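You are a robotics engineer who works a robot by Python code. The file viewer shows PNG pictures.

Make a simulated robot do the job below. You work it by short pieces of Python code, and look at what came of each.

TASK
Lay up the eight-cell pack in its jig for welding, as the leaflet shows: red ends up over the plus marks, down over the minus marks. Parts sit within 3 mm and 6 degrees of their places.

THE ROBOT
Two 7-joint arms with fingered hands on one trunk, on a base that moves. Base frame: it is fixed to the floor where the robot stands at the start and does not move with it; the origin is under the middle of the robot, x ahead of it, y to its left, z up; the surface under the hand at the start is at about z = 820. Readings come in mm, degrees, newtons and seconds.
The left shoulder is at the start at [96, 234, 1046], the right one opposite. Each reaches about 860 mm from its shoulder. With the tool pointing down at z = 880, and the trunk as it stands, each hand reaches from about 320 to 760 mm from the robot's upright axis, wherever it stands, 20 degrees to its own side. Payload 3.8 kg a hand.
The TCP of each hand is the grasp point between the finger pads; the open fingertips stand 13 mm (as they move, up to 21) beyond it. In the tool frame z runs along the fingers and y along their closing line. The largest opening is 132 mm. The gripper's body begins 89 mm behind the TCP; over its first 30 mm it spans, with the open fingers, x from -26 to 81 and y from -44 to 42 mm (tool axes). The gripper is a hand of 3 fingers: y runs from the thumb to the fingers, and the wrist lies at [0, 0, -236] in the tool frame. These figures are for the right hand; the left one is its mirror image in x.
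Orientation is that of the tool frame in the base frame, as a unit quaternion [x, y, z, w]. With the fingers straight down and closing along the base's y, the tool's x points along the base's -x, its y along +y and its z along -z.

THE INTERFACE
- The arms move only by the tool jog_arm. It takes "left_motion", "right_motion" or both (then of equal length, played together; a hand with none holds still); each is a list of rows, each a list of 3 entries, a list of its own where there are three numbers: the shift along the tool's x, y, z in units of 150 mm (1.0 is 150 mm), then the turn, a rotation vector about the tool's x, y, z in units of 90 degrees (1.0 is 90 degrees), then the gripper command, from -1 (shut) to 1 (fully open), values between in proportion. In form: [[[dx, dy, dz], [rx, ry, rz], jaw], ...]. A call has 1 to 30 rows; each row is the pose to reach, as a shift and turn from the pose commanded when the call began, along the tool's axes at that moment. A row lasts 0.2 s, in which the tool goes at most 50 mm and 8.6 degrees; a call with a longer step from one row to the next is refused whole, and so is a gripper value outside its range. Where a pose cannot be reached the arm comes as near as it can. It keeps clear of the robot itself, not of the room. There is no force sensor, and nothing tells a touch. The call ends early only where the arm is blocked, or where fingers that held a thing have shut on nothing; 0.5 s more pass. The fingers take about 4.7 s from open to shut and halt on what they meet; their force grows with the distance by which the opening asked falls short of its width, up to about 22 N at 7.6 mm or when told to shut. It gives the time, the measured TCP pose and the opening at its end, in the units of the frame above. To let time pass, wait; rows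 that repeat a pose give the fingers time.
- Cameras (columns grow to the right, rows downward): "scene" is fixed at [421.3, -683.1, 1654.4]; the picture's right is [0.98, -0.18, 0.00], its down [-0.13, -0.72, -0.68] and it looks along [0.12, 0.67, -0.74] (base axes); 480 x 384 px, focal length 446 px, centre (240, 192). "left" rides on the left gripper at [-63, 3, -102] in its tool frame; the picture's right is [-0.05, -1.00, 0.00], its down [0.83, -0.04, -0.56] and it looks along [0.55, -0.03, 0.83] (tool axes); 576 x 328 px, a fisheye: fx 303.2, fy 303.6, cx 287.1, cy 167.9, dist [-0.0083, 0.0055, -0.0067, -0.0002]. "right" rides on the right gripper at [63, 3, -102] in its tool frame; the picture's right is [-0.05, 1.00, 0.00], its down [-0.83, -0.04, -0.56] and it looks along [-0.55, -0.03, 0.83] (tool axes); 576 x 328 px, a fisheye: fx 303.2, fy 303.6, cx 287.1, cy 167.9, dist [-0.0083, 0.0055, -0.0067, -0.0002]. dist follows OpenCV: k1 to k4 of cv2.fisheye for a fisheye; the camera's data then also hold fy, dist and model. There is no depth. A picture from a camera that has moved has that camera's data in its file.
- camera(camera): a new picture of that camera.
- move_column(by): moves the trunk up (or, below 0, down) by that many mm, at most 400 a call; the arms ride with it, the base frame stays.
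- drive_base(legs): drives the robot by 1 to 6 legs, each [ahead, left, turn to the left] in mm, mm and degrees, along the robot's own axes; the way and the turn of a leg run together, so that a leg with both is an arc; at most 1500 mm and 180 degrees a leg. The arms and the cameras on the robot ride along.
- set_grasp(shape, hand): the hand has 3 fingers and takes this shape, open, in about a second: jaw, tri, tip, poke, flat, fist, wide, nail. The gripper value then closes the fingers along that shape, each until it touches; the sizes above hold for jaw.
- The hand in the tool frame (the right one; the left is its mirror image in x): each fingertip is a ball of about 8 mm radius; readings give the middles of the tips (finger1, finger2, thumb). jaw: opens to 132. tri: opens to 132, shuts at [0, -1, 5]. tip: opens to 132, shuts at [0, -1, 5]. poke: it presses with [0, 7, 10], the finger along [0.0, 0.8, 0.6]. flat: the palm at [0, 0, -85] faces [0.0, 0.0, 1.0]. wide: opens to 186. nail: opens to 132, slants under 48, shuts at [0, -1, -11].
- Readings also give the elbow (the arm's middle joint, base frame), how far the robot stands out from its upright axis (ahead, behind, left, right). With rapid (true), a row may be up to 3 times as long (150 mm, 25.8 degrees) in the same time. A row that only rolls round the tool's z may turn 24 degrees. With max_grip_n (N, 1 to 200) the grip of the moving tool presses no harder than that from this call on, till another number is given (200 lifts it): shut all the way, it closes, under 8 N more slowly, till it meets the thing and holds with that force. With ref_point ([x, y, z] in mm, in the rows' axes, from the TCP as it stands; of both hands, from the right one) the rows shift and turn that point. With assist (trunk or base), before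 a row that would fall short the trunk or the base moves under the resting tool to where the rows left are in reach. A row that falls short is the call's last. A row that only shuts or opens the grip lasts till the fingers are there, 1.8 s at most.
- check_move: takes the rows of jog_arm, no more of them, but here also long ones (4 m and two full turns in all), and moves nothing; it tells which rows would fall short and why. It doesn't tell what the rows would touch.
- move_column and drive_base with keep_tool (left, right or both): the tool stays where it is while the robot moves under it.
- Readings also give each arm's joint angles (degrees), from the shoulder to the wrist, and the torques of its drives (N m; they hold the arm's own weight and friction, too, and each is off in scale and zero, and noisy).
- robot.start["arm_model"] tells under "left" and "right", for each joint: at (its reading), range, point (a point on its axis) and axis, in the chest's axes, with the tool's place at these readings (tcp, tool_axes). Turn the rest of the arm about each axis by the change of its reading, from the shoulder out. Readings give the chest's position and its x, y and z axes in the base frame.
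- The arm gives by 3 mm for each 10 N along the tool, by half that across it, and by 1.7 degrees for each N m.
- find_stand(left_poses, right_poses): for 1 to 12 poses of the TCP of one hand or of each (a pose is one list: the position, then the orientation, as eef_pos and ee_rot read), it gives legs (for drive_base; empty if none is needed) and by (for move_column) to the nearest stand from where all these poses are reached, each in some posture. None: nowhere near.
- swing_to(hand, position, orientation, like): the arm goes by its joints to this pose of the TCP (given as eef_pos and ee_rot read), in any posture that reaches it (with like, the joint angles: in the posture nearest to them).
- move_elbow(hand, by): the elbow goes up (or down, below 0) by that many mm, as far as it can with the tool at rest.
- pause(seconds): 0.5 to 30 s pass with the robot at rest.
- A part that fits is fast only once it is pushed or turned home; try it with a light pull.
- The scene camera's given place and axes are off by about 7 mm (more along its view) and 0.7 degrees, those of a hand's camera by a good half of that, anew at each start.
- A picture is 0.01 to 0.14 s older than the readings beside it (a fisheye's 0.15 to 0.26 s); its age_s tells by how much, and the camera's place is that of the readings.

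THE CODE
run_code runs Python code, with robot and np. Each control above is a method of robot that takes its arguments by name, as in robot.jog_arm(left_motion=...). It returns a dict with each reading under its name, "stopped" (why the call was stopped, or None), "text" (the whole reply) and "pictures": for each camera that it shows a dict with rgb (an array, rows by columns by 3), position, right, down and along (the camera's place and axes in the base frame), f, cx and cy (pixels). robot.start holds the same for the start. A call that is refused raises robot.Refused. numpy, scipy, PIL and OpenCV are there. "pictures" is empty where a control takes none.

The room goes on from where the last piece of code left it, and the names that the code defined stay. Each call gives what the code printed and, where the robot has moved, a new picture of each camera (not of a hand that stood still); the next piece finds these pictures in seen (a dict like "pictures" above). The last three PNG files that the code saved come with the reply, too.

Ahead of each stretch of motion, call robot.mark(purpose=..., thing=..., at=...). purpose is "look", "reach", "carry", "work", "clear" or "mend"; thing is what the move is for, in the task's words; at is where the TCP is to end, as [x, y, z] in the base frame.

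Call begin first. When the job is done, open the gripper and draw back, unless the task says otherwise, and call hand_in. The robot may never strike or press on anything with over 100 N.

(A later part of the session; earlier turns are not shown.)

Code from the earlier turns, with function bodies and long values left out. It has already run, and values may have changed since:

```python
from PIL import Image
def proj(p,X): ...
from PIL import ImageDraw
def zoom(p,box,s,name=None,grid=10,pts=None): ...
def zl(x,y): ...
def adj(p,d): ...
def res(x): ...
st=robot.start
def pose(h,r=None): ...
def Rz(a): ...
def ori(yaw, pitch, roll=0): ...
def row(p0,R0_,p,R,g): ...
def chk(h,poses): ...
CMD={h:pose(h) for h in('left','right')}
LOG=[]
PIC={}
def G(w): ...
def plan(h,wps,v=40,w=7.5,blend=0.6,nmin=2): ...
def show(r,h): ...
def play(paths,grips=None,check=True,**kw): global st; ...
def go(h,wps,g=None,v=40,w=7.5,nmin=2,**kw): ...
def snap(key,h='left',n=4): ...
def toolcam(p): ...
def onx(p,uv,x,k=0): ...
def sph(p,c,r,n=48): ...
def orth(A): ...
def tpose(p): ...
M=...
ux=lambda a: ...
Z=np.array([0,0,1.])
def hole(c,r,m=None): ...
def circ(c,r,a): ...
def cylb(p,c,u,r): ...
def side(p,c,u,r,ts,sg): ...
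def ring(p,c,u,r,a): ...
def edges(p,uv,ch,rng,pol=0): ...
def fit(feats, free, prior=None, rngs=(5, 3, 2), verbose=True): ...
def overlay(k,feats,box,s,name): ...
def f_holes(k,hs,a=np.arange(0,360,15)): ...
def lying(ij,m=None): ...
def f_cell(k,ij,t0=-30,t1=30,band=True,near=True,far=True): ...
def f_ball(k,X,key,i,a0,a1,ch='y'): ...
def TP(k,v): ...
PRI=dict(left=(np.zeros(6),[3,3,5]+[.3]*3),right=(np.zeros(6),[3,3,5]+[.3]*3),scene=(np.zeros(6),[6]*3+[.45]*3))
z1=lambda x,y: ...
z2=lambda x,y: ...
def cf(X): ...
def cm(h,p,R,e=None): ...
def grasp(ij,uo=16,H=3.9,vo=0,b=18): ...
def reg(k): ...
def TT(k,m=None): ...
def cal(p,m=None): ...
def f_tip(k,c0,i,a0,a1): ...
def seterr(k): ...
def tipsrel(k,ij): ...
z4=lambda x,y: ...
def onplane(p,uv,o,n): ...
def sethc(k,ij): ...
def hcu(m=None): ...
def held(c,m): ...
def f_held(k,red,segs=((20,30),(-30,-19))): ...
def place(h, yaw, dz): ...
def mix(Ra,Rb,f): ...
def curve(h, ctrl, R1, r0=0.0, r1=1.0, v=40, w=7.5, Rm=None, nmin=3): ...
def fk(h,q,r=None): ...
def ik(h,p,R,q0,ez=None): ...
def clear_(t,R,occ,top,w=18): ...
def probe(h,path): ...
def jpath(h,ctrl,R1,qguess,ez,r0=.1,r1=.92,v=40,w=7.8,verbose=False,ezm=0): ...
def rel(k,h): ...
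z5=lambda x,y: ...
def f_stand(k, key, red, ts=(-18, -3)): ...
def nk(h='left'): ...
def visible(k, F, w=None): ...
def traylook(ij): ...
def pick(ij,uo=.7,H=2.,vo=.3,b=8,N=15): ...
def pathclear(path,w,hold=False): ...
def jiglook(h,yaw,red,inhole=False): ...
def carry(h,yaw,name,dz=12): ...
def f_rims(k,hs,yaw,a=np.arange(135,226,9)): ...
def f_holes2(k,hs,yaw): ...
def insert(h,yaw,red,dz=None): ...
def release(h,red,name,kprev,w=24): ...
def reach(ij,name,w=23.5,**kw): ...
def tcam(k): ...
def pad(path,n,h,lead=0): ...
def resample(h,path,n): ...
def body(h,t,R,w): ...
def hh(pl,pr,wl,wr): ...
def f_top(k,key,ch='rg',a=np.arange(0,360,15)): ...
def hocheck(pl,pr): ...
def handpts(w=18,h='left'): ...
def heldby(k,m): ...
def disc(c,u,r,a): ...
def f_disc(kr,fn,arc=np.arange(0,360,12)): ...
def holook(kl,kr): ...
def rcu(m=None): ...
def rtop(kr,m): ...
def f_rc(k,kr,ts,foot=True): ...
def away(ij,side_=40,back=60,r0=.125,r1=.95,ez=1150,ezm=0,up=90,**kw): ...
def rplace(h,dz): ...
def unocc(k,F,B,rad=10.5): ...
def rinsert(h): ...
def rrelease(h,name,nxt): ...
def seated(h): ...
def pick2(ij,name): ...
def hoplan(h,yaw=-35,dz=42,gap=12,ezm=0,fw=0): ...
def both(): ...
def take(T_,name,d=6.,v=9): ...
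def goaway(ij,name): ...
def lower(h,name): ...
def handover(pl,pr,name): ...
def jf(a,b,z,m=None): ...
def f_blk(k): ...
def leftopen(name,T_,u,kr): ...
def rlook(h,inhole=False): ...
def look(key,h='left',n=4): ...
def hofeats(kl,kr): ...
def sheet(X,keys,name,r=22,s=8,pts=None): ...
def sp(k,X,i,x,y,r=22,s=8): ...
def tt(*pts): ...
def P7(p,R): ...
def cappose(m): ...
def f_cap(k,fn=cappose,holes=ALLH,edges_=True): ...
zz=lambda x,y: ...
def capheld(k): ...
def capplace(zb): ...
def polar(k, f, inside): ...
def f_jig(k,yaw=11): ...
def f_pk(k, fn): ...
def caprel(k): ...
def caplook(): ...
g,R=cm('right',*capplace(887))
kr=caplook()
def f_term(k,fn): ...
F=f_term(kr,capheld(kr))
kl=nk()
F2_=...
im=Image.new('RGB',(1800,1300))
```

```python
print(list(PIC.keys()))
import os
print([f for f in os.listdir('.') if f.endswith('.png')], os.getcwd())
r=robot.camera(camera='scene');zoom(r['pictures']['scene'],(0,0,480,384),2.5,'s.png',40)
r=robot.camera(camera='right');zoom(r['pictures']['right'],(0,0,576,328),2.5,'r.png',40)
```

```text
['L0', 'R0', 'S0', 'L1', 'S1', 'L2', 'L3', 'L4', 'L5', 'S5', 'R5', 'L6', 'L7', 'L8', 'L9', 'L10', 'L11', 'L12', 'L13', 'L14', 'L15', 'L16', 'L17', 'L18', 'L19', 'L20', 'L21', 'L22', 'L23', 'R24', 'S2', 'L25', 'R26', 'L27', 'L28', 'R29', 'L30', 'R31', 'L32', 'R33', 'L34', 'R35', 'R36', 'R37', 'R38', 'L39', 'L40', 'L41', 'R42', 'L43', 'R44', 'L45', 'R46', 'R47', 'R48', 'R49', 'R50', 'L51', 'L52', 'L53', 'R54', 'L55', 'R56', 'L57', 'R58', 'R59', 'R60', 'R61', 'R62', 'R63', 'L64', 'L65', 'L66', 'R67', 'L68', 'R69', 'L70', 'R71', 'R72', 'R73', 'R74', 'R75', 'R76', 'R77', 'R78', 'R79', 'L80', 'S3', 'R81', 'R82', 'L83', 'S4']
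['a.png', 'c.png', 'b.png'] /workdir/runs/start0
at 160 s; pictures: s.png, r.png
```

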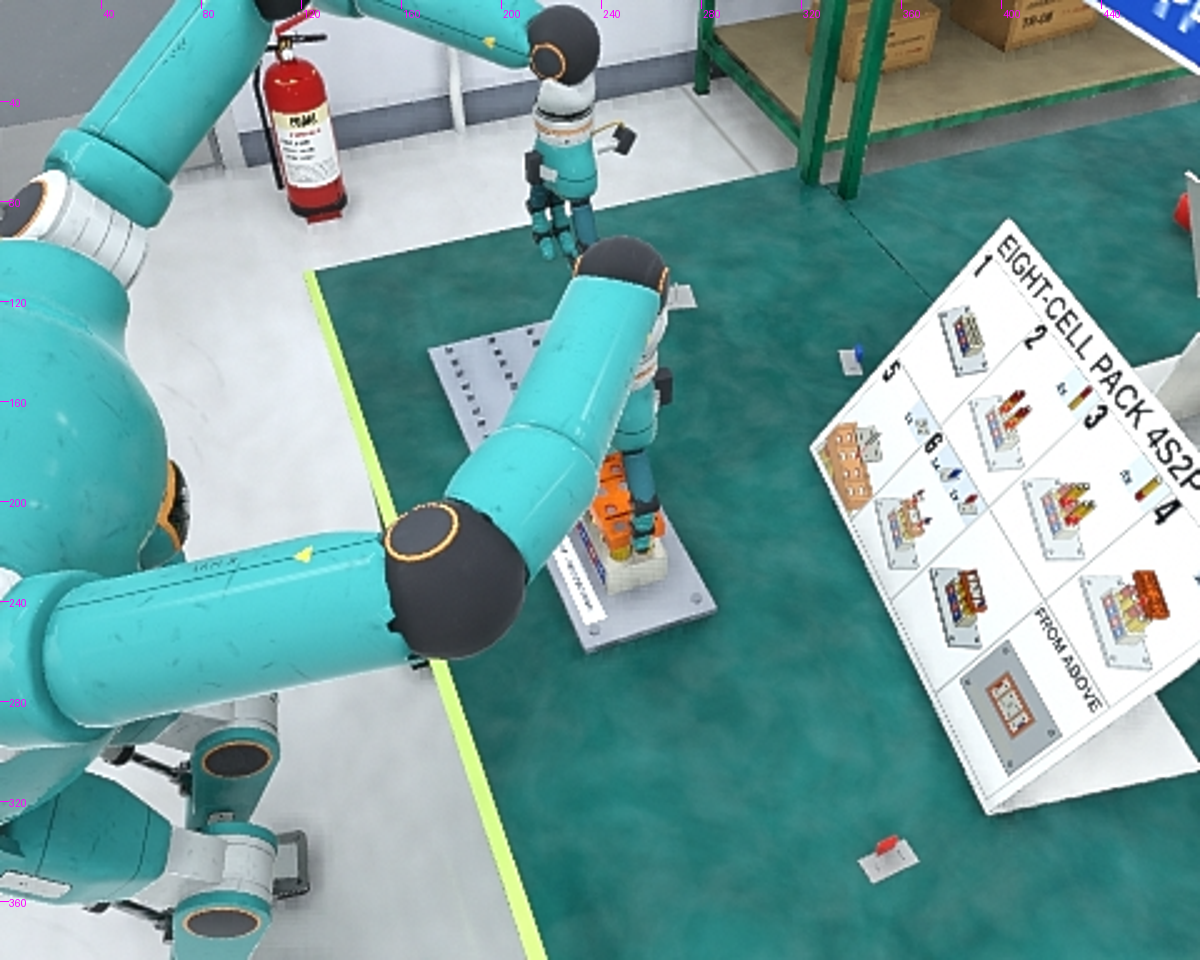

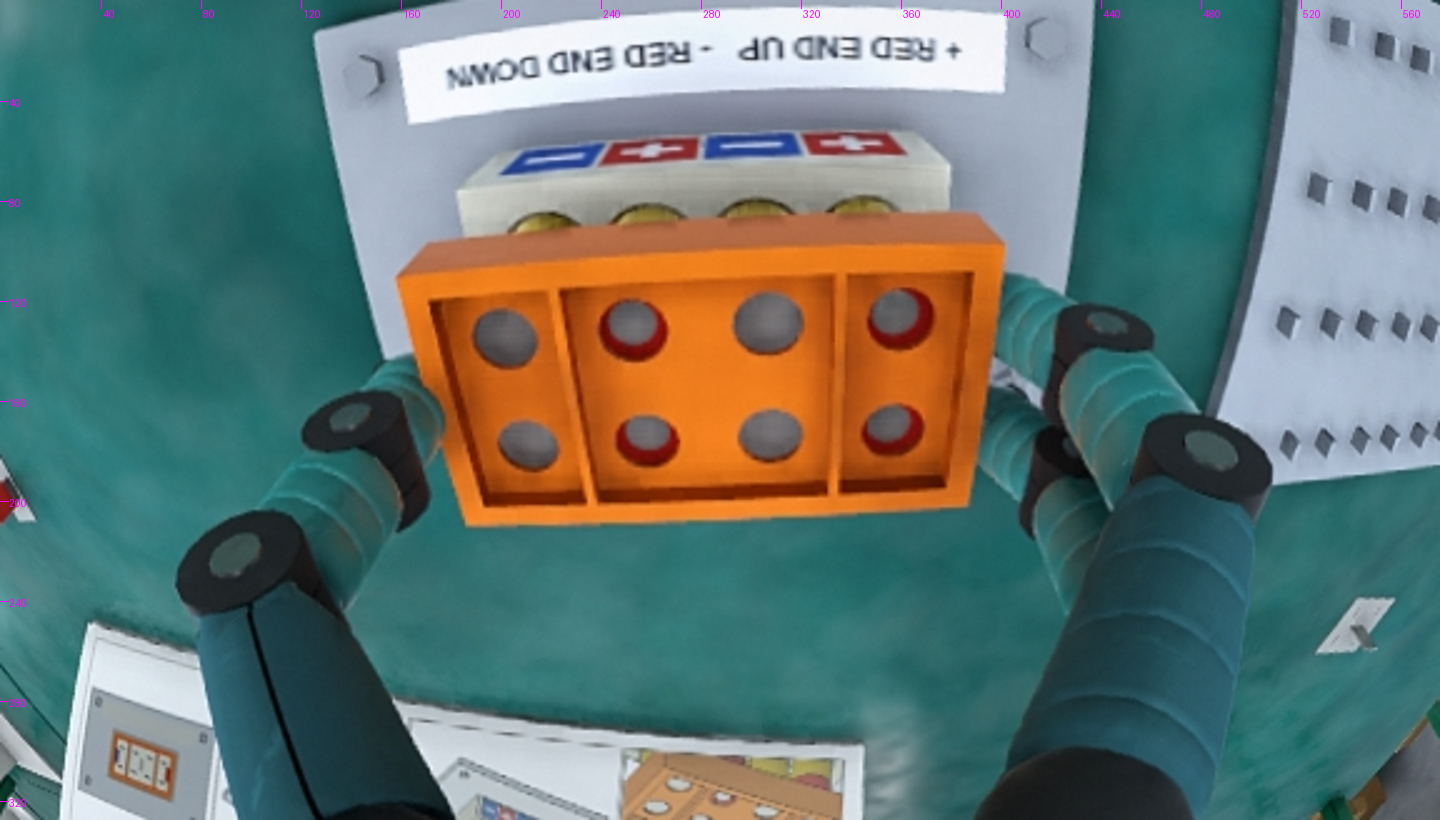

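```python
cs=cal(PIC['S4'])
A=np.array([782,77,819.]);B=np.array([799,-339,819.])
cand=[]
for k,p in PIC.items():
    if p['h']=='scene':continue
    try:c=cal(p)
    except Exception as e: continue
    X=np.array([880,-280,980.]);uv=proj(c,X[None])[0]
    if 0<uv[0]<576 and 0<uv[1]<328 and (X-c['position'])@c['along']>0: cand.append((np.linalg.norm(X-c['position']),k,uv))
print(sorted(cand,key=lambda x:x[0]))
```

```text
[(np.float64(475.25961143805347), 'R29', array([ 60.3 , 327.02])), (np.float64(482.7009033309353), 'R26', array([ 67.78, 315.11]))]
at 160 s; pictures: none, as the robot has not moved
```

```python
ims=[robot.camera(camera='scene')['pictures']['scene']['rgb'].astype(float) for i in range(6)]
p=dict(rgb=np.mean(ims,0))
zoom(p,(320,80,480,330),6,'s.png',0)
```

```text
at 160 s; pictures: s.png
```

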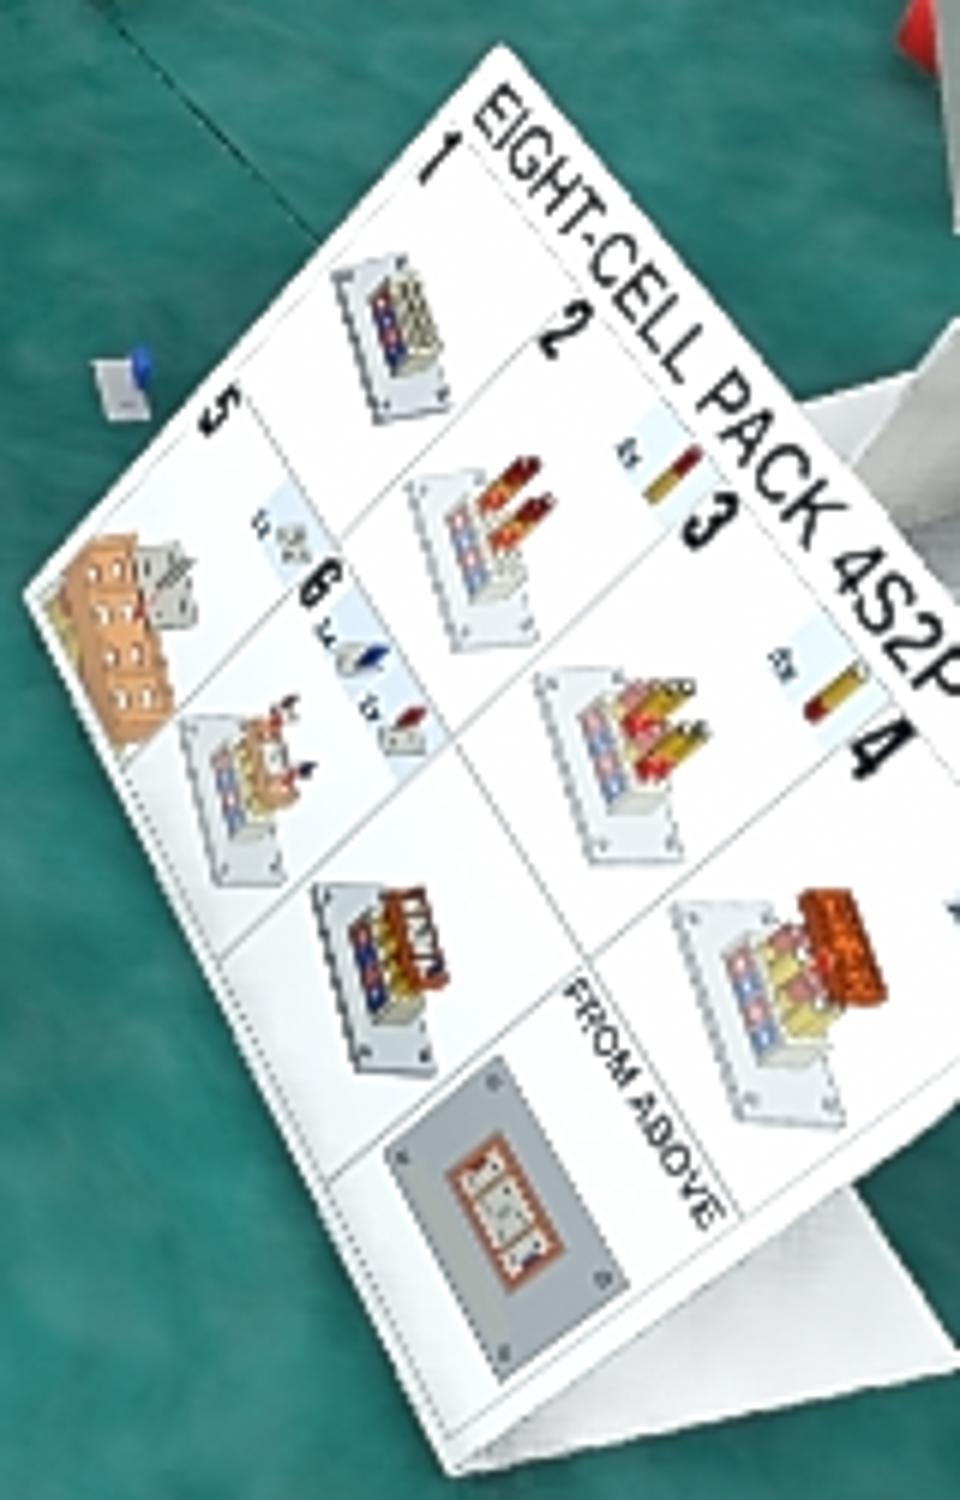

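```python
p,R=CMD['right']
robot.mark(purpose='work',thing='top holder',at=list(map(float,p-[0,0,4.5])))
play({'right':[(p-[0,0,2.2],R),(p-[0,0,4.5],R)]},max_grip_n=22)
k=caplook();print(st['right_joint torques'],st['right_fingertips'])
```

```text
right t 160.5 stop None pos [555.9 -22.8 901.4] err [-1.67  0.86  4.95] [0.53, -0.0, -0.1] grip 88.5 [[11.4, 51.9, 4.5], [-11.8, 52.3, 5.2], [-0.3, -57.6, 3.4]] q [130.8, 42.7, -83.4, 79.7, 105.2, -89.8, -35.9] elb [404.3, -281.1, 1129.6] chest [49.5, 0.3, 1038.6]
R84 cam/reading - cmd [-2.    0.25  5.89  0.53 -0.1  -0.09] [-1.67  0.86  4.95  0.53 -0.   -0.1 ]
n 123 med 0.2
  dR84 [ 0.35 -0.23  6.01  0.33 -0.02  0.03] +- [0.18 0.23 0.28 0.12 0.15 0.13]
  ch [ 0.78 -0.45 -1.31 -0.12 -0.33  0.38] +- [0.22 0.22 0.28 0.48 0.61 0.33]
bottom a,b,z -0.487819601572056 0.5204354135269049 888.3376828620104 rot [ 0.36 -0.23 -0.26]
[10.83, 3.06, 3.03, -1.28, 0.34, -0.08, -0.02] [[11.4, 51.9, 4.5], [-11.8, 52.3, 5.2], [-0.3, -57.6, 3.4]]
at 160 s; pictures: scene, a.png
```

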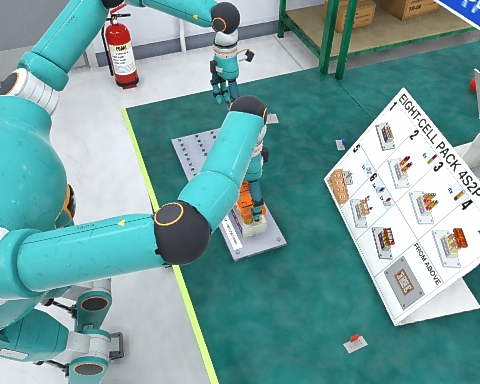

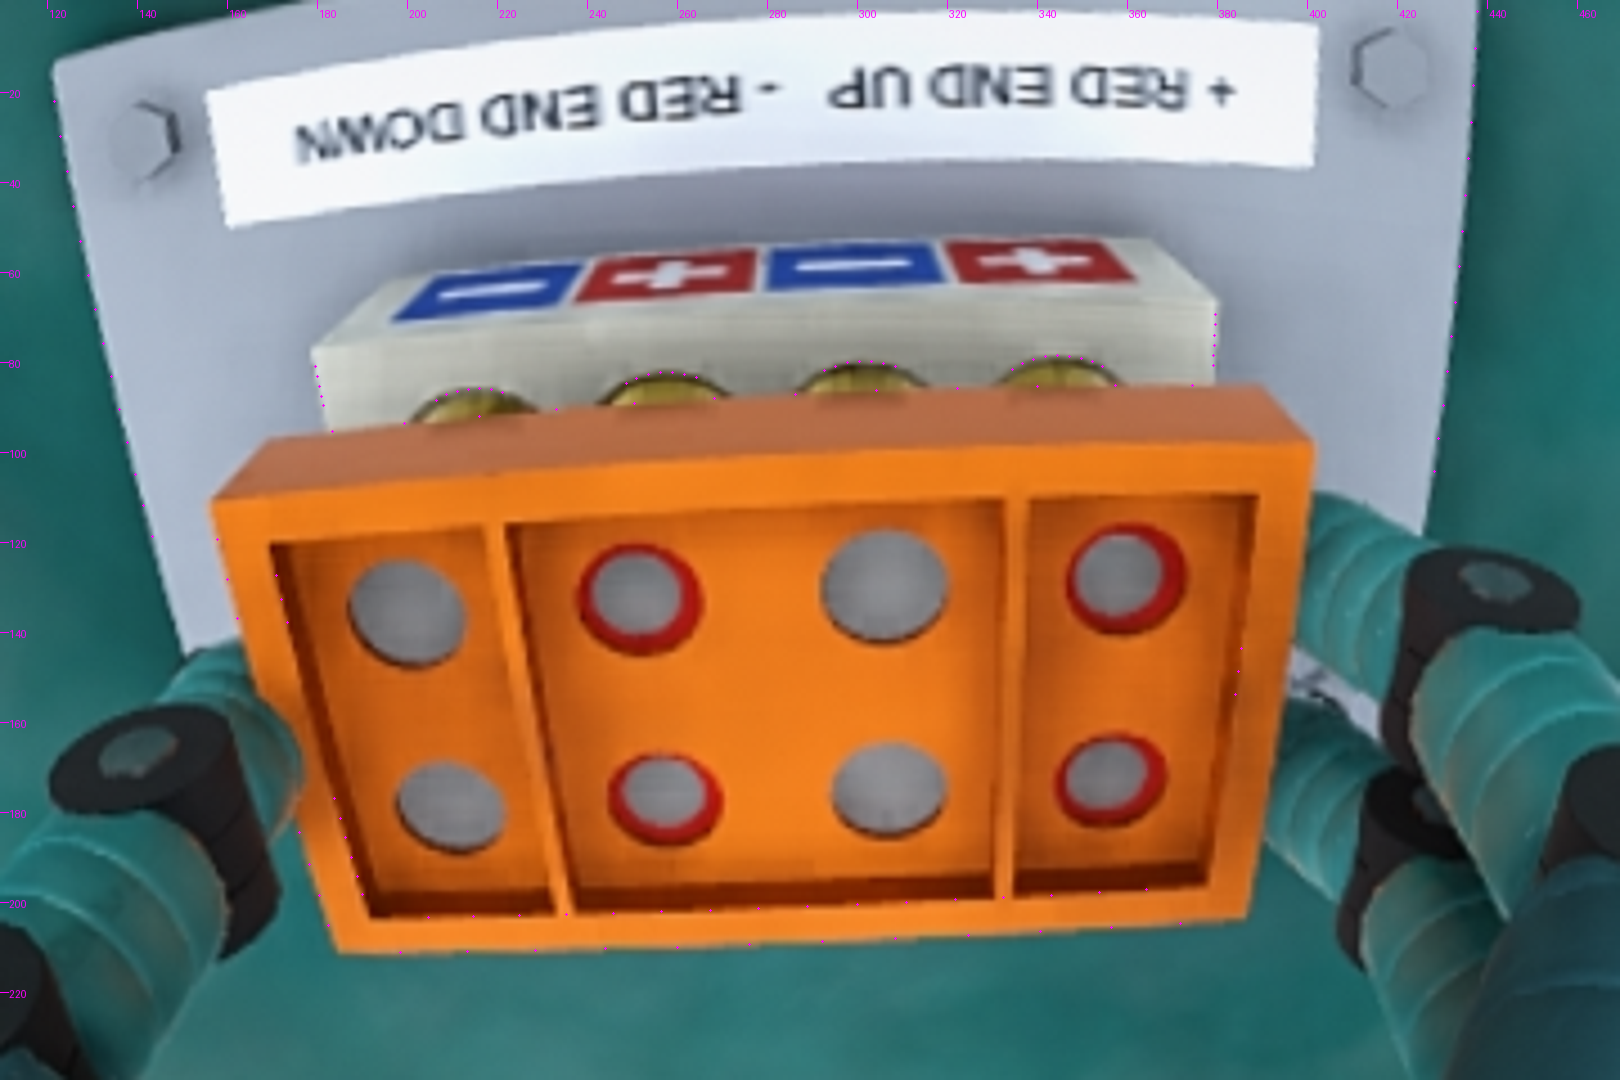

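```python
p,R=CMD['right']
robot.mark(purpose='work',thing='top holder',at=list(map(float,p+[0,0,6])))
play({'right':[(p+[0,0,3.5],R),(p+[0,0,6],R)]})
k=caplook();print(st['right_joint torques'],st['right_fingertips'])
```

```text
right t 161.2 stop None pos [556.7 -23.4 903.1] err [-0.87  0.26  0.65] [0.17, 0.19, 0.03] grip 88.1 [[11.4, 51.9, 4.5], [-11.8, 52.3, 5.2], [-0.3, -57.6, 3.4]] q [131.0, 42.5, -83.3, 79.3, 105.3, -90.4, -36.1] elb [405.8, -278.6, 1131.3] chest [49.8, 0.4, 1038.4]
R85 cam/reading - cmd [-1.36 -0.    0.96  0.21  0.15 -0.08] [-0.87  0.26  0.65  0.17  0.19  0.03]
n 138 med 0.19
  dR85 [ 0.35 -0.1   0.64  0.14  0.12  0.07] +- [0.17 0.2  0.26 0.11 0.15 0.12]
  ch [ 0.87 -0.48 -1.06 -0.12 -0.33  0.41] +- [0.22 0.21 0.27 0.48 0.6  0.32]
bottom a,b,z -0.5441924905072536 0.4098542037184762 888.7183908627775 rot [ 0.19 -0.4  -0.26]
[14.29, 5.2, 4.4, -1.88, 0.2, -0.13, 0.01] [[11.4, 51.9, 4.5], [-11.8, 52.3, 5.2], [-0.3, -57.6, 3.4]]
at 161 s; pictures: scene, a.png
```

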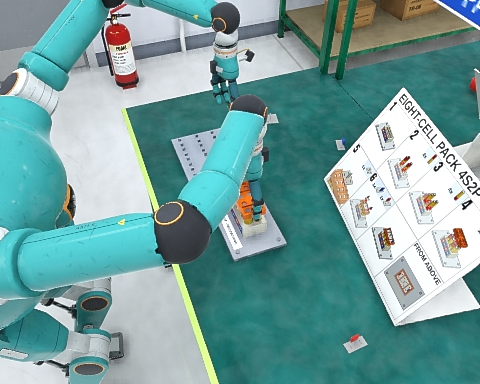

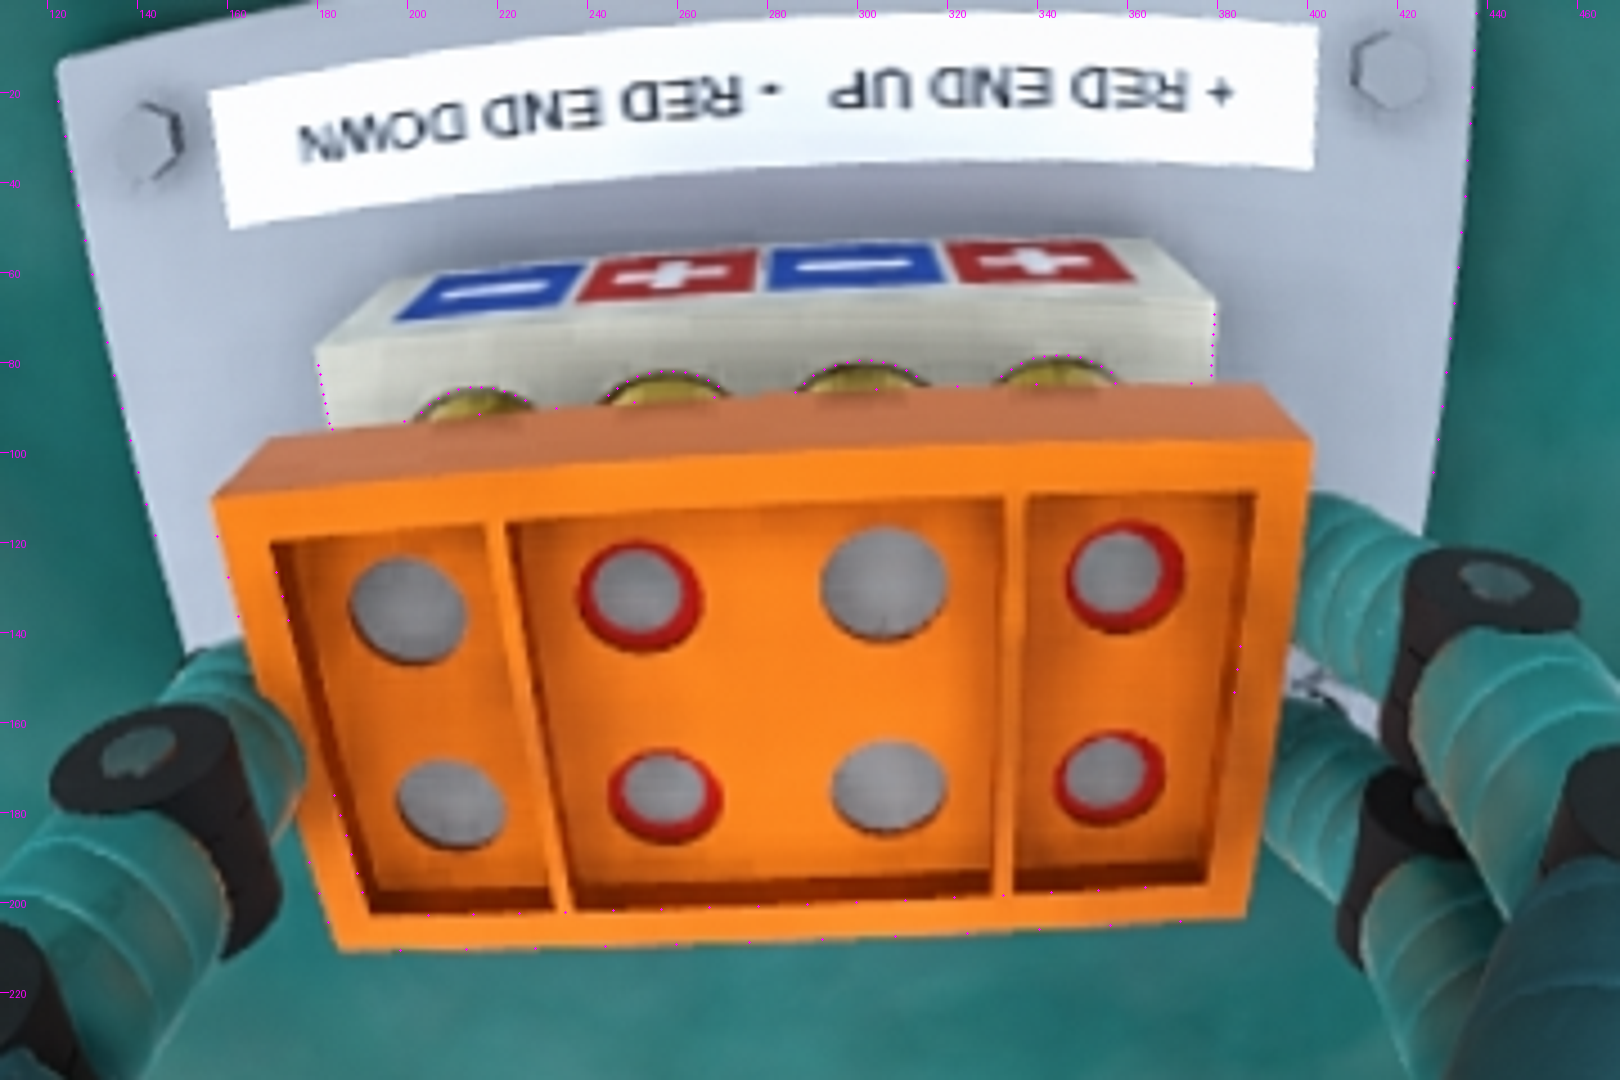

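```python
p,R=CMD['right']
robot.mark(purpose='work',thing='top holder',at=list(map(float,p+[0,0,1.8])))
play({'right':[(p+[0,0,1.8],R)]})
k=caplook();print(st['right_joint torques'],st['right_fingertips'])
```

```text
right t 161.7 stop None pos [557.3 -23.4 905.6] err [-0.27  0.26  1.35] [0.07, 0.07, -0.09] grip 88.1 [[11.4, 51.9, 4.5], [-11.8, 52.3, 5.2], [-0.3, -57.6, 3.4]] q [131.2, 42.5, -83.3, 79.2, 105.3, -90.6, -36.1] elb [403.3, -282.7, 1130.8] chest [49.8, 0.4, 1038.5]
R86 cam/reading - cmd [-1.86  0.3   0.72  0.1   0.09  0.02] [-0.27  0.26  1.35  0.07  0.07 -0.09]
n 144 med 0.2
  dR86 [ 0.28 -0.49  0.07  0.01  0.04  0.06] +- [0.17 0.2  0.27 0.11 0.15 0.12]
  ch [ 0.86 -0.5  -0.87 -0.17 -0.02  0.34] +- [0.23 0.21 0.27 0.49 0.6  0.34]
bottom a,b,z -0.1349297751155734 0.21274439995467131 889.7606976708322 rot [-0.07 -0.49 -0.19]
[14.16, 6.14, 4.84, -2.15, 0.23, -0.09, 0.02] [[11.4, 51.9, 4.5], [-11.8, 52.3, 5.2], [-0.3, -57.6, 3.4]]
at 162 s; pictures: scene, a.png
```

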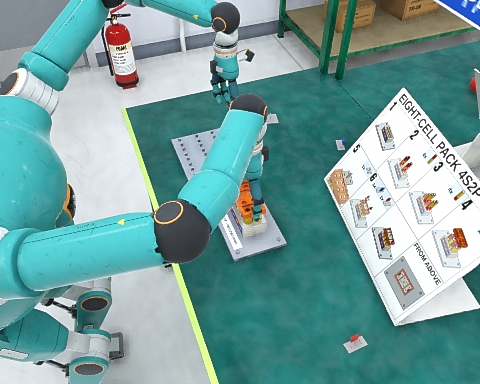

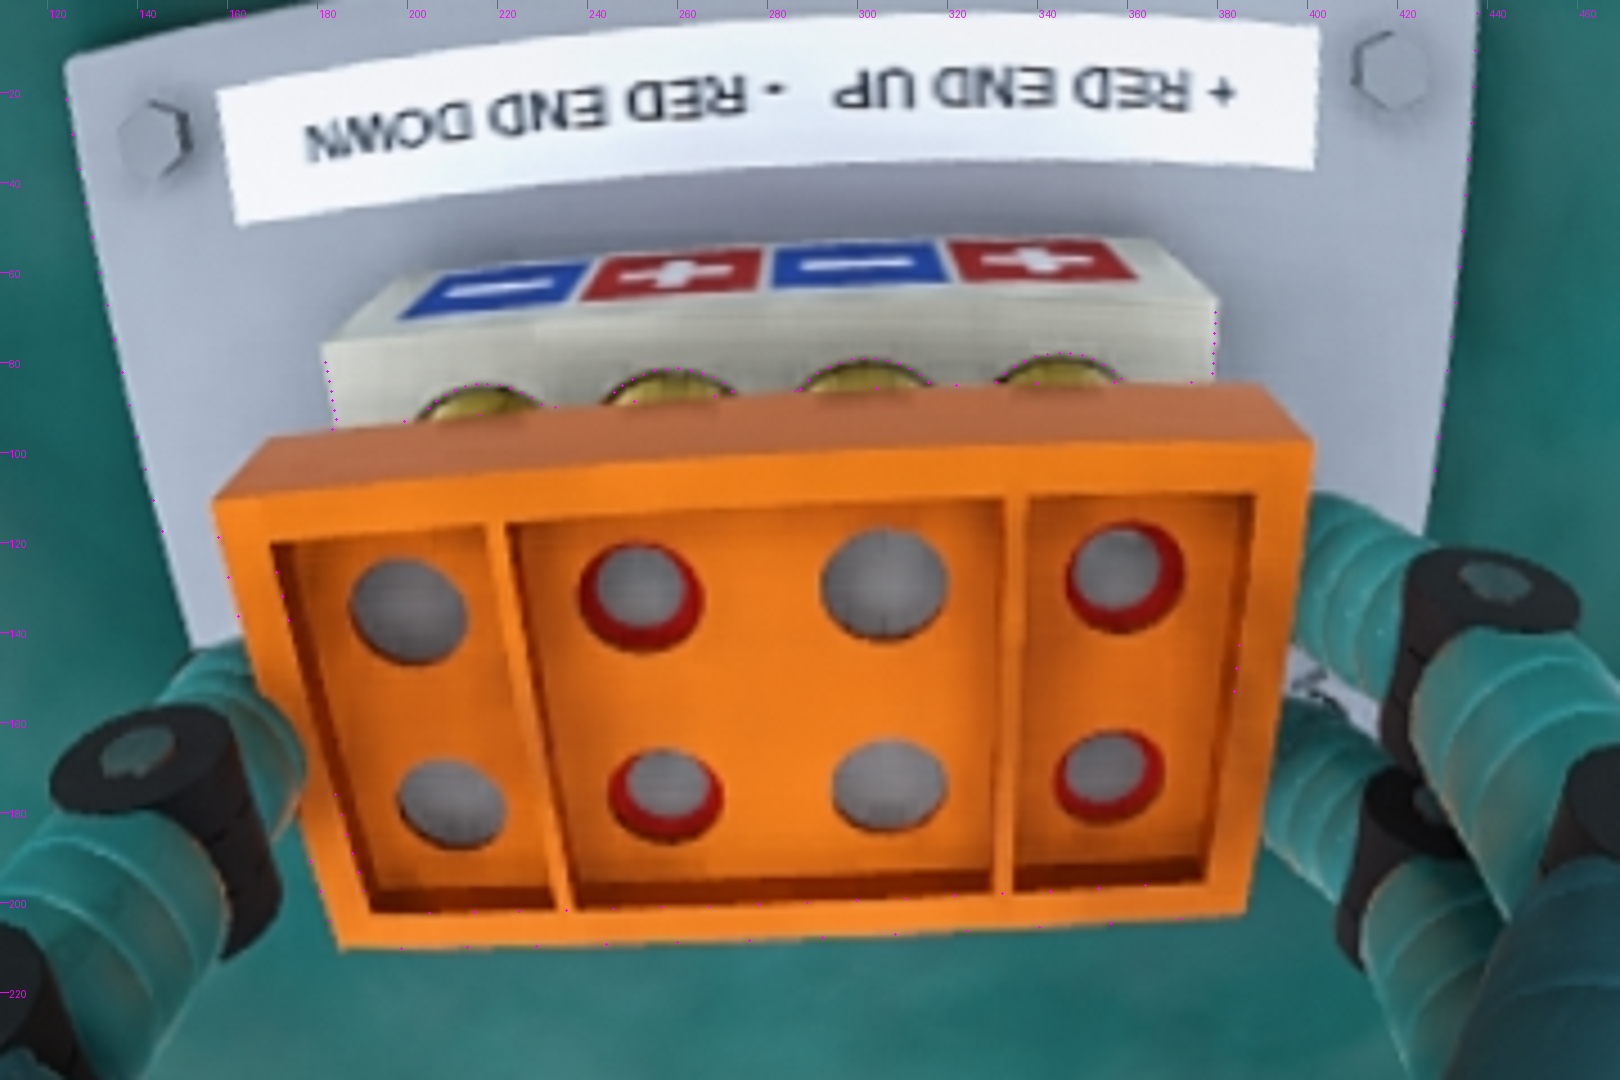

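```python
p,R=CMD['right']
robot.mark(purpose='work',thing='top holder',at=[float(p[0]),float(p[1]),902.])
play({'right':[(np.r_[p[:2],z],R) for z in(901,897.5,894.5,892.3)]})
k=caplook();print(st['right_joint torques'],st['right_fingertips'])
```

```text
right t 162.8 stop None pos [556.1 -22.9 900.7] err [-1.47  0.76  8.4 ] [0.56, -0.23, -0.09] grip 87.4 [[11.4, 51.9, 4.5], [-11.8, 52.3, 5.2], [-0.3, -57.6, 3.4]] q [130.5, 42.7, -83.0, 79.7, 104.7, -89.8, -35.8] elb [405.5, -278.2, 1127.6] chest [47.5, -0.4, 1038.0]
R87 cam/reading - cmd [-2.47  0.39  9.76  0.65 -0.29 -0.05] [-1.47  0.76  8.4   0.56 -0.23 -0.09]
n 113 med 0.21
  dR87 [ 0.45  0.28  9.45  0.4  -0.15  0.04] +- [0.19 0.24 0.28 0.12 0.15 0.13]
  ch [ 0.84 -0.78 -1.9   0.   -0.22  0.4 ] +- [0.21 0.21 0.27 0.48 0.59 0.32]
bottom a,b,z -0.6194705267943648 0.6731769193078616 888.2251934586952 rot [ 0.4  -0.32 -0.29]
[9.2, 2.47, 1.53, -0.19, 0.06, 0.43, 0.16] [[11.4, 51.9, 4.5], [-11.8, 52.3, 5.2], [-0.3, -57.6, 3.4]]
at 163 s; pictures: scene, right, a.png
```

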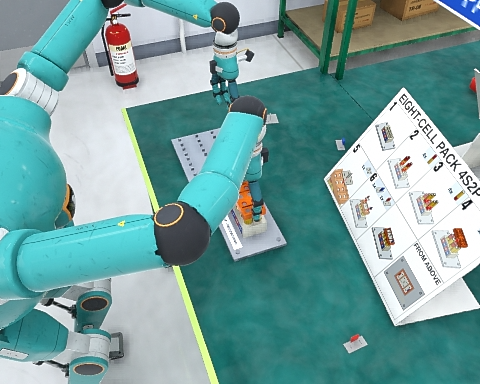

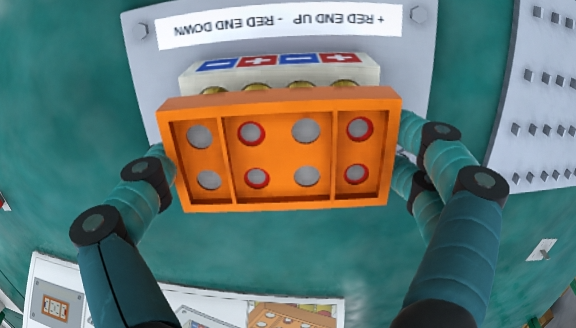

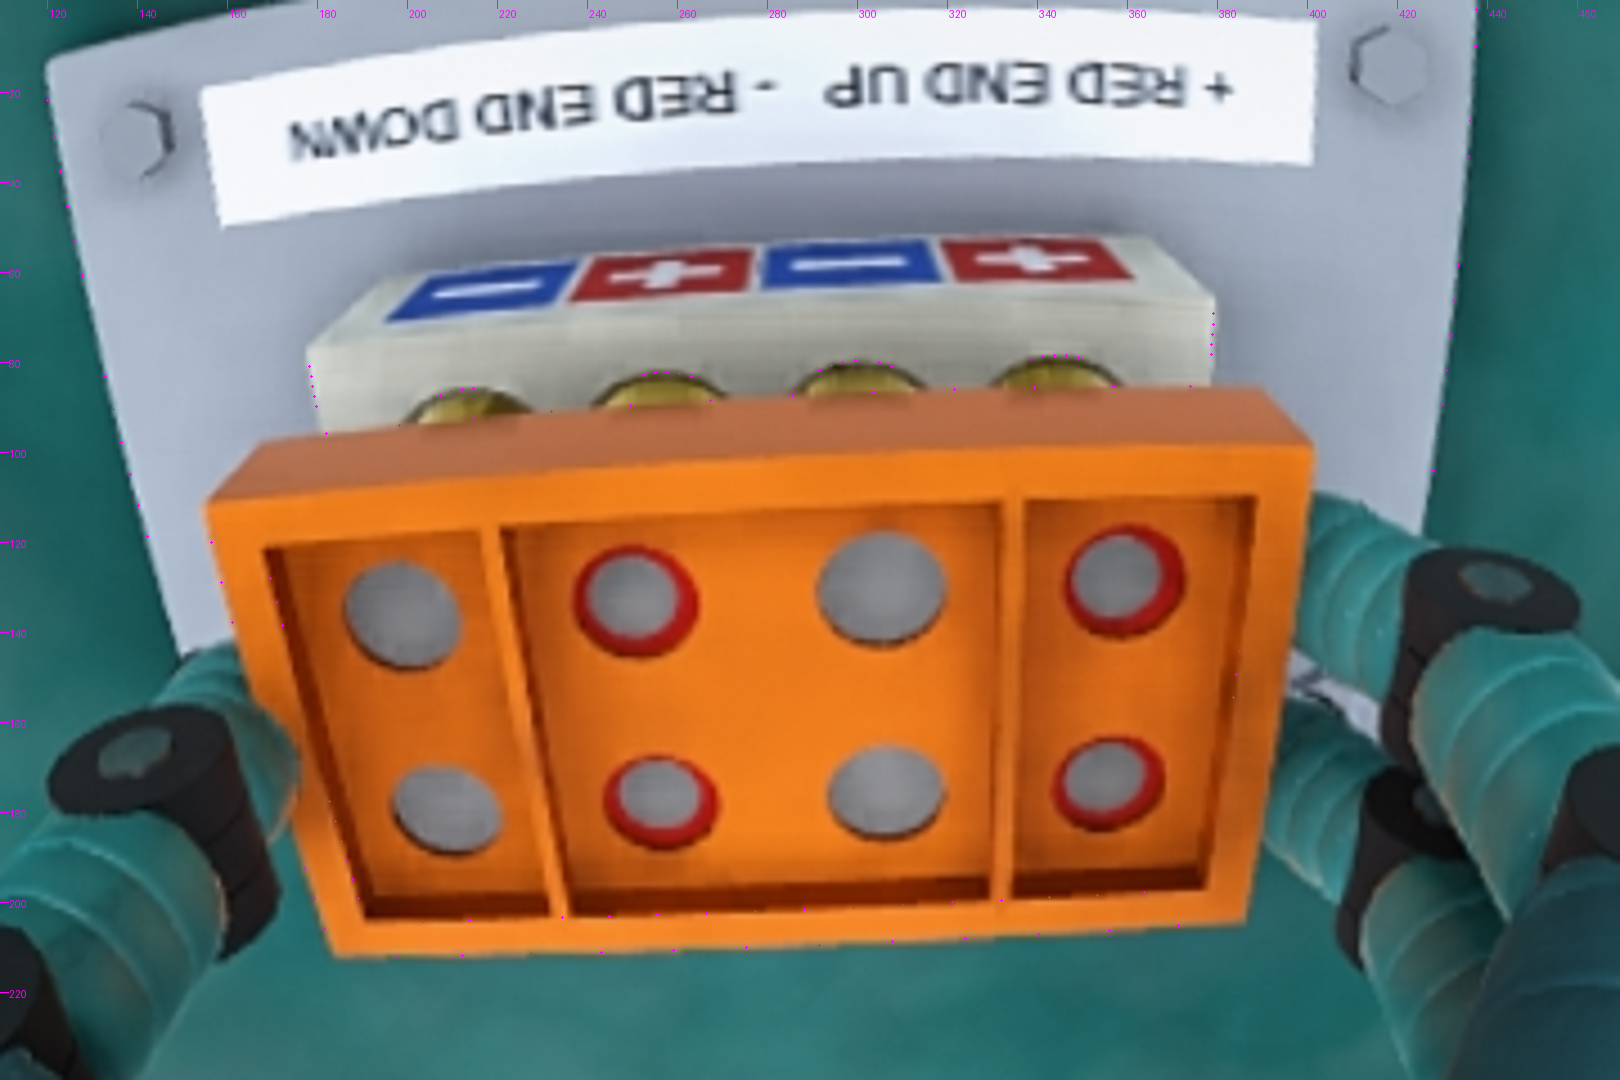

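```python
p,R=CMD['right']
robot.mark(purpose='work',thing='top holder',at=[float(p[0]),float(p[1]),905.])
play({'right':[(np.r_[p[:2],z],R) for z in(896.5,901,903.5,905)]})
k=caplook();print(st['right_joint torques'],st['right_fingertips'])
```

```text
right t 163.9 stop None pos [556.8 -23.3 905.8] err [-0.77  0.36  0.8 ] [0.18, 0.08, 0.03] grip 87.3 [[11.4, 51.9, 4.5], [-11.8, 52.3, 5.2], [-0.3, -57.6, 3.4]] q [130.9, 42.5, -82.8, 79.4, 104.9, -90.8, -35.8] elb [404.9, -280.4, 1129.4] chest [49.2, -0.4, 1038.5]
R88 cam/reading - cmd [-1.9  -0.13  0.41  0.12 -0.05 -0.14] [-0.77  0.36  0.8   0.18  0.08  0.03]
n 146 med 0.2
  dR88 [ 0.36  0.18  0.5   0.04 -0.01  0.07] +- [0.17 0.19 0.27 0.11 0.15 0.12]
  ch [ 0.89 -0.85 -1.21 -0.09  0.09  0.34] +- [0.23 0.22 0.28 0.49 0.61 0.34]
bottom a,b,z -0.4053293616299239 0.37875958648590635 891.2904528605833 rot [-0.12 -0.56 -0.19]
[13.68, 6.22, 4.7, -1.78, 0.21, -0.16, 0.08] [[11.4, 51.9, 4.5], [-11.8, 52.3, 5.2], [-0.3, -57.6, 3.4]]
at 164 s; pictures: scene, right, a.png
```

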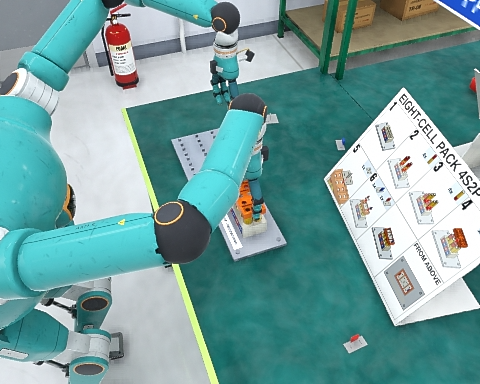

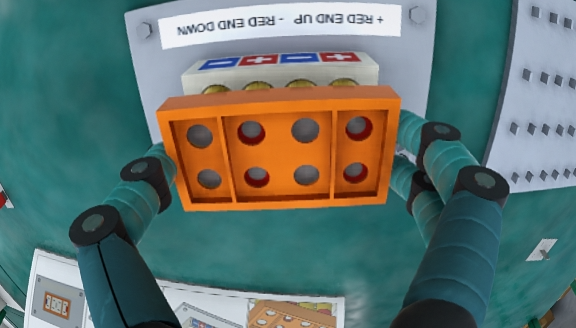

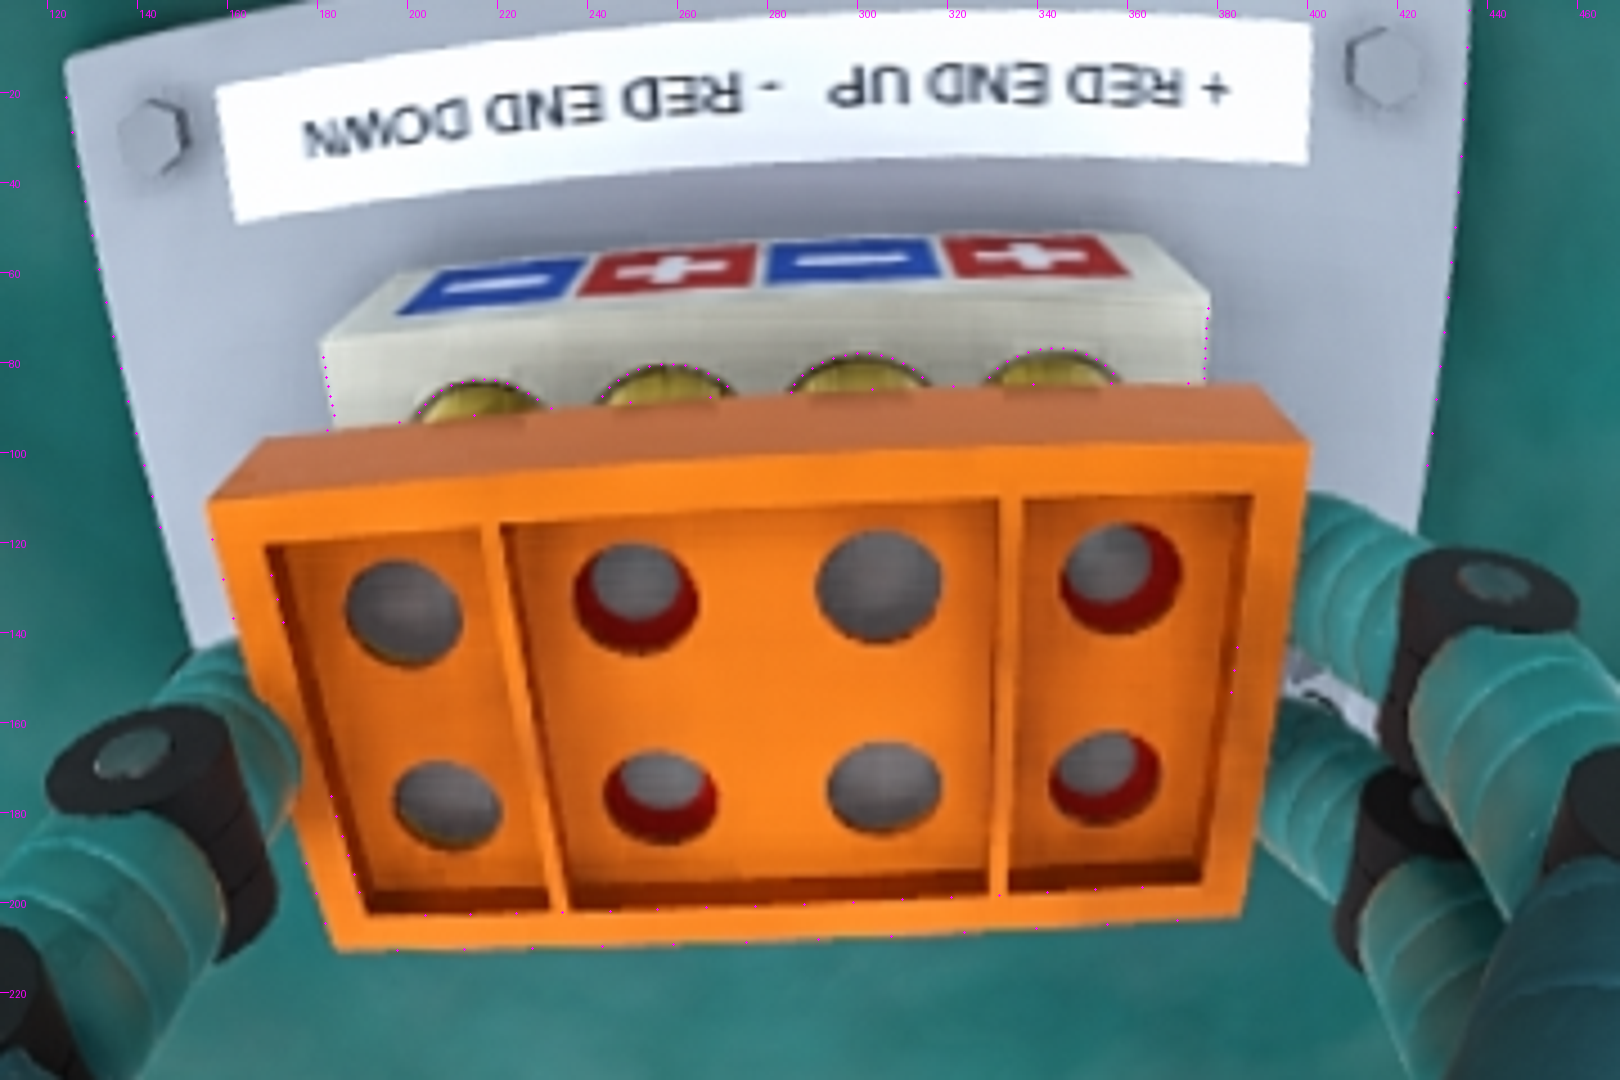

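```python
for k in ['R74','R75','R76','R77','R78','R79','R81','R82','R84','R85','R86','R87','R88']:
    print(k,PIC[k]['cmd'][0],M['d'+k],'prior',PRI['d'+k][0][:3])
for l in LOG[-12:]:print(l[0],l[1][0],l[2][0],l[2][0]-l[1][0],l[3])
im=Image.new('RGB',(1800,1120))
for i,k in enumerate(['R78','R79','R81','R82','R84','R85','R86','R87','R88']):
    z=zoom(PIC[k],(160,70,400,220),2.5,None,0);ImageDraw.Draw(z).text((5,5),k,fill=(255,255,0));im.paste(z,(600*(i%3),374*(i//3)))
im.save('a.png')
```

```text
R74 [555.68 -63.43 928.76] [ 0.29  1.23  1.22 -0.12 -0.21 -0.08] prior [0.14 1.46 0.7 ]
R75 [555.07 -63.36 913.58] [ 0.38  0.26  1.75  0.08 -0.05  0.  ] prior [0.03 0.21 0.92]
R76 [555.07 -63.36 913.58] [ 0.38  0.26  1.75  0.08 -0.05  0.  ] prior [0.17 0.05 1.12]
R77 [ 485.7 -218.3  879. ] [ 1.79  1.66  2.78  0.25 -0.01  0.2 ] prior [ 1.03  1.09 -0.03]
R78 [ 483.93 -220.64  834.44] [ 0.93  2.03 -0.06  0.32  0.14 -0.05] prior [ 0.93  2.03 -0.06]
R79 [557.18 -25.18 924.78] [ 0.1  -1.45  2.14  0.17 -0.1   0.01] prior [0.38 0.32 0.36]
R81 [557.56 -23.4  912.92] [ 0.09 -0.96  1.16  0.03  0.1   0.12] prior [ 0.06 -0.74  0.8 ]
R82 [557.57 -23.66 900.95] [ 0.44 -0.64  4.31  0.04  0.11  0.12] prior [-0.06 -0.71  2.52]
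R84 [557.57 -23.66 896.45] [ 0.35 -0.23  6.01  0.33 -0.02  0.03] prior [-0.22 -0.13  4.81]
R85 [557.57 -23.66 902.45] [ 0.35 -0.1   0.64  0.14  0.12  0.07] prior [ 0.25 -0.41  1.74]
R86 [557.57 -23.66 904.25] [ 0.28 -0.49  0.07  0.01  0.04  0.06] prior [ 0.29 -0.31  1.89]
R87 [557.57 -23.66 892.3 ] [ 0.45  0.28  9.45  0.4  -0.15  0.04] prior [-0.32 -0.11  7.25]
R88 [557.57 -23.66 905.  ] [ 0.36  0.18  0.5   0.04 -0.01  0.07] prior [ 0.11 -0.42  1.6 ]
right [555.07 -63.36 913.58] [553.5 -63.6 914.1] [-1.57 -0.24  0.52] [127.1, 50.7, -77.3, 86.5, 102.9, -91.5, -82.5]
right [555.07 -63.36 913.58] [553.7 -63.8 914.4] [-1.37 -0.44  0.82] [127.1, 50.7, -77.3, 86.5, 102.9, -91.5, -82.5]
right [ 485.7 -218.3  879. ] [ 485.7 -217.4  877.6] [ 0.   0.9 -1.4] [116.9, 78.0, -74.4, 111.8, 102.1, -90.1, -118.2]
right [ 483.93 -220.64  834.44] [ 484.1 -218.9  833.3] [ 0.17  1.74 -1.14] [113.9, 77.8, -78.3, 113.5, 98.3, -84.6, -117.2]
right [557.18 -25.18 924.78] [556.5 -25.6 924.1] [-0.68 -0.42 -0.68] [132.1, 43.2, -81.4, 78.7, 105.9, -92.7, -36.4]
right [557.56 -23.4  912.92] [557.2 -23.2 911.9] [-0.36  0.2  -1.02] [132.1, 42.5, -83.4, 78.7, 106.1, -91.1, -36.4]
right [557.57 -23.66 900.95] [556.3 -24.3 902.1] [-1.27 -0.64  1.15] [131.1, 42.5, -83.6, 79.3, 105.4, -90.2, -36.1]
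right [557.57 -23.66 896.45] [555.9 -22.8 901.4] [-1.67  0.86  4.95] [130.8, 42.7, -83.4, 79.7, 105.2, -89.8, -35.9]
right [557.57 -23.66 902.45] [556.7 -23.4 903.1] [-0.87  0.26  0.65] [131.0, 42.5, -83.3, 79.3, 105.3, -90.4, -36.1]
right [557.57 -23.66 904.25] [557.3 -23.4 905.6] [-0.27  0.26  1.35] [131.2, 42.5, -83.3, 79.2, 105.3, -90.6, -36.1]
right [557.57 -23.66 892.3 ] [556.1 -22.9 900.7] [-1.47  0.76  8.4 ] [130.5, 42.7, -83.0, 79.7, 104.7, -89.8, -35.8]
right [557.57 -23.66 905.  ] [556.8 -23.3 905.8] [-0.77  0.36  0.8 ] [130.9, 42.5, -82.8, 79.4, 104.9, -90.8, -35.8]
at 164 s; pictures: a.png
```

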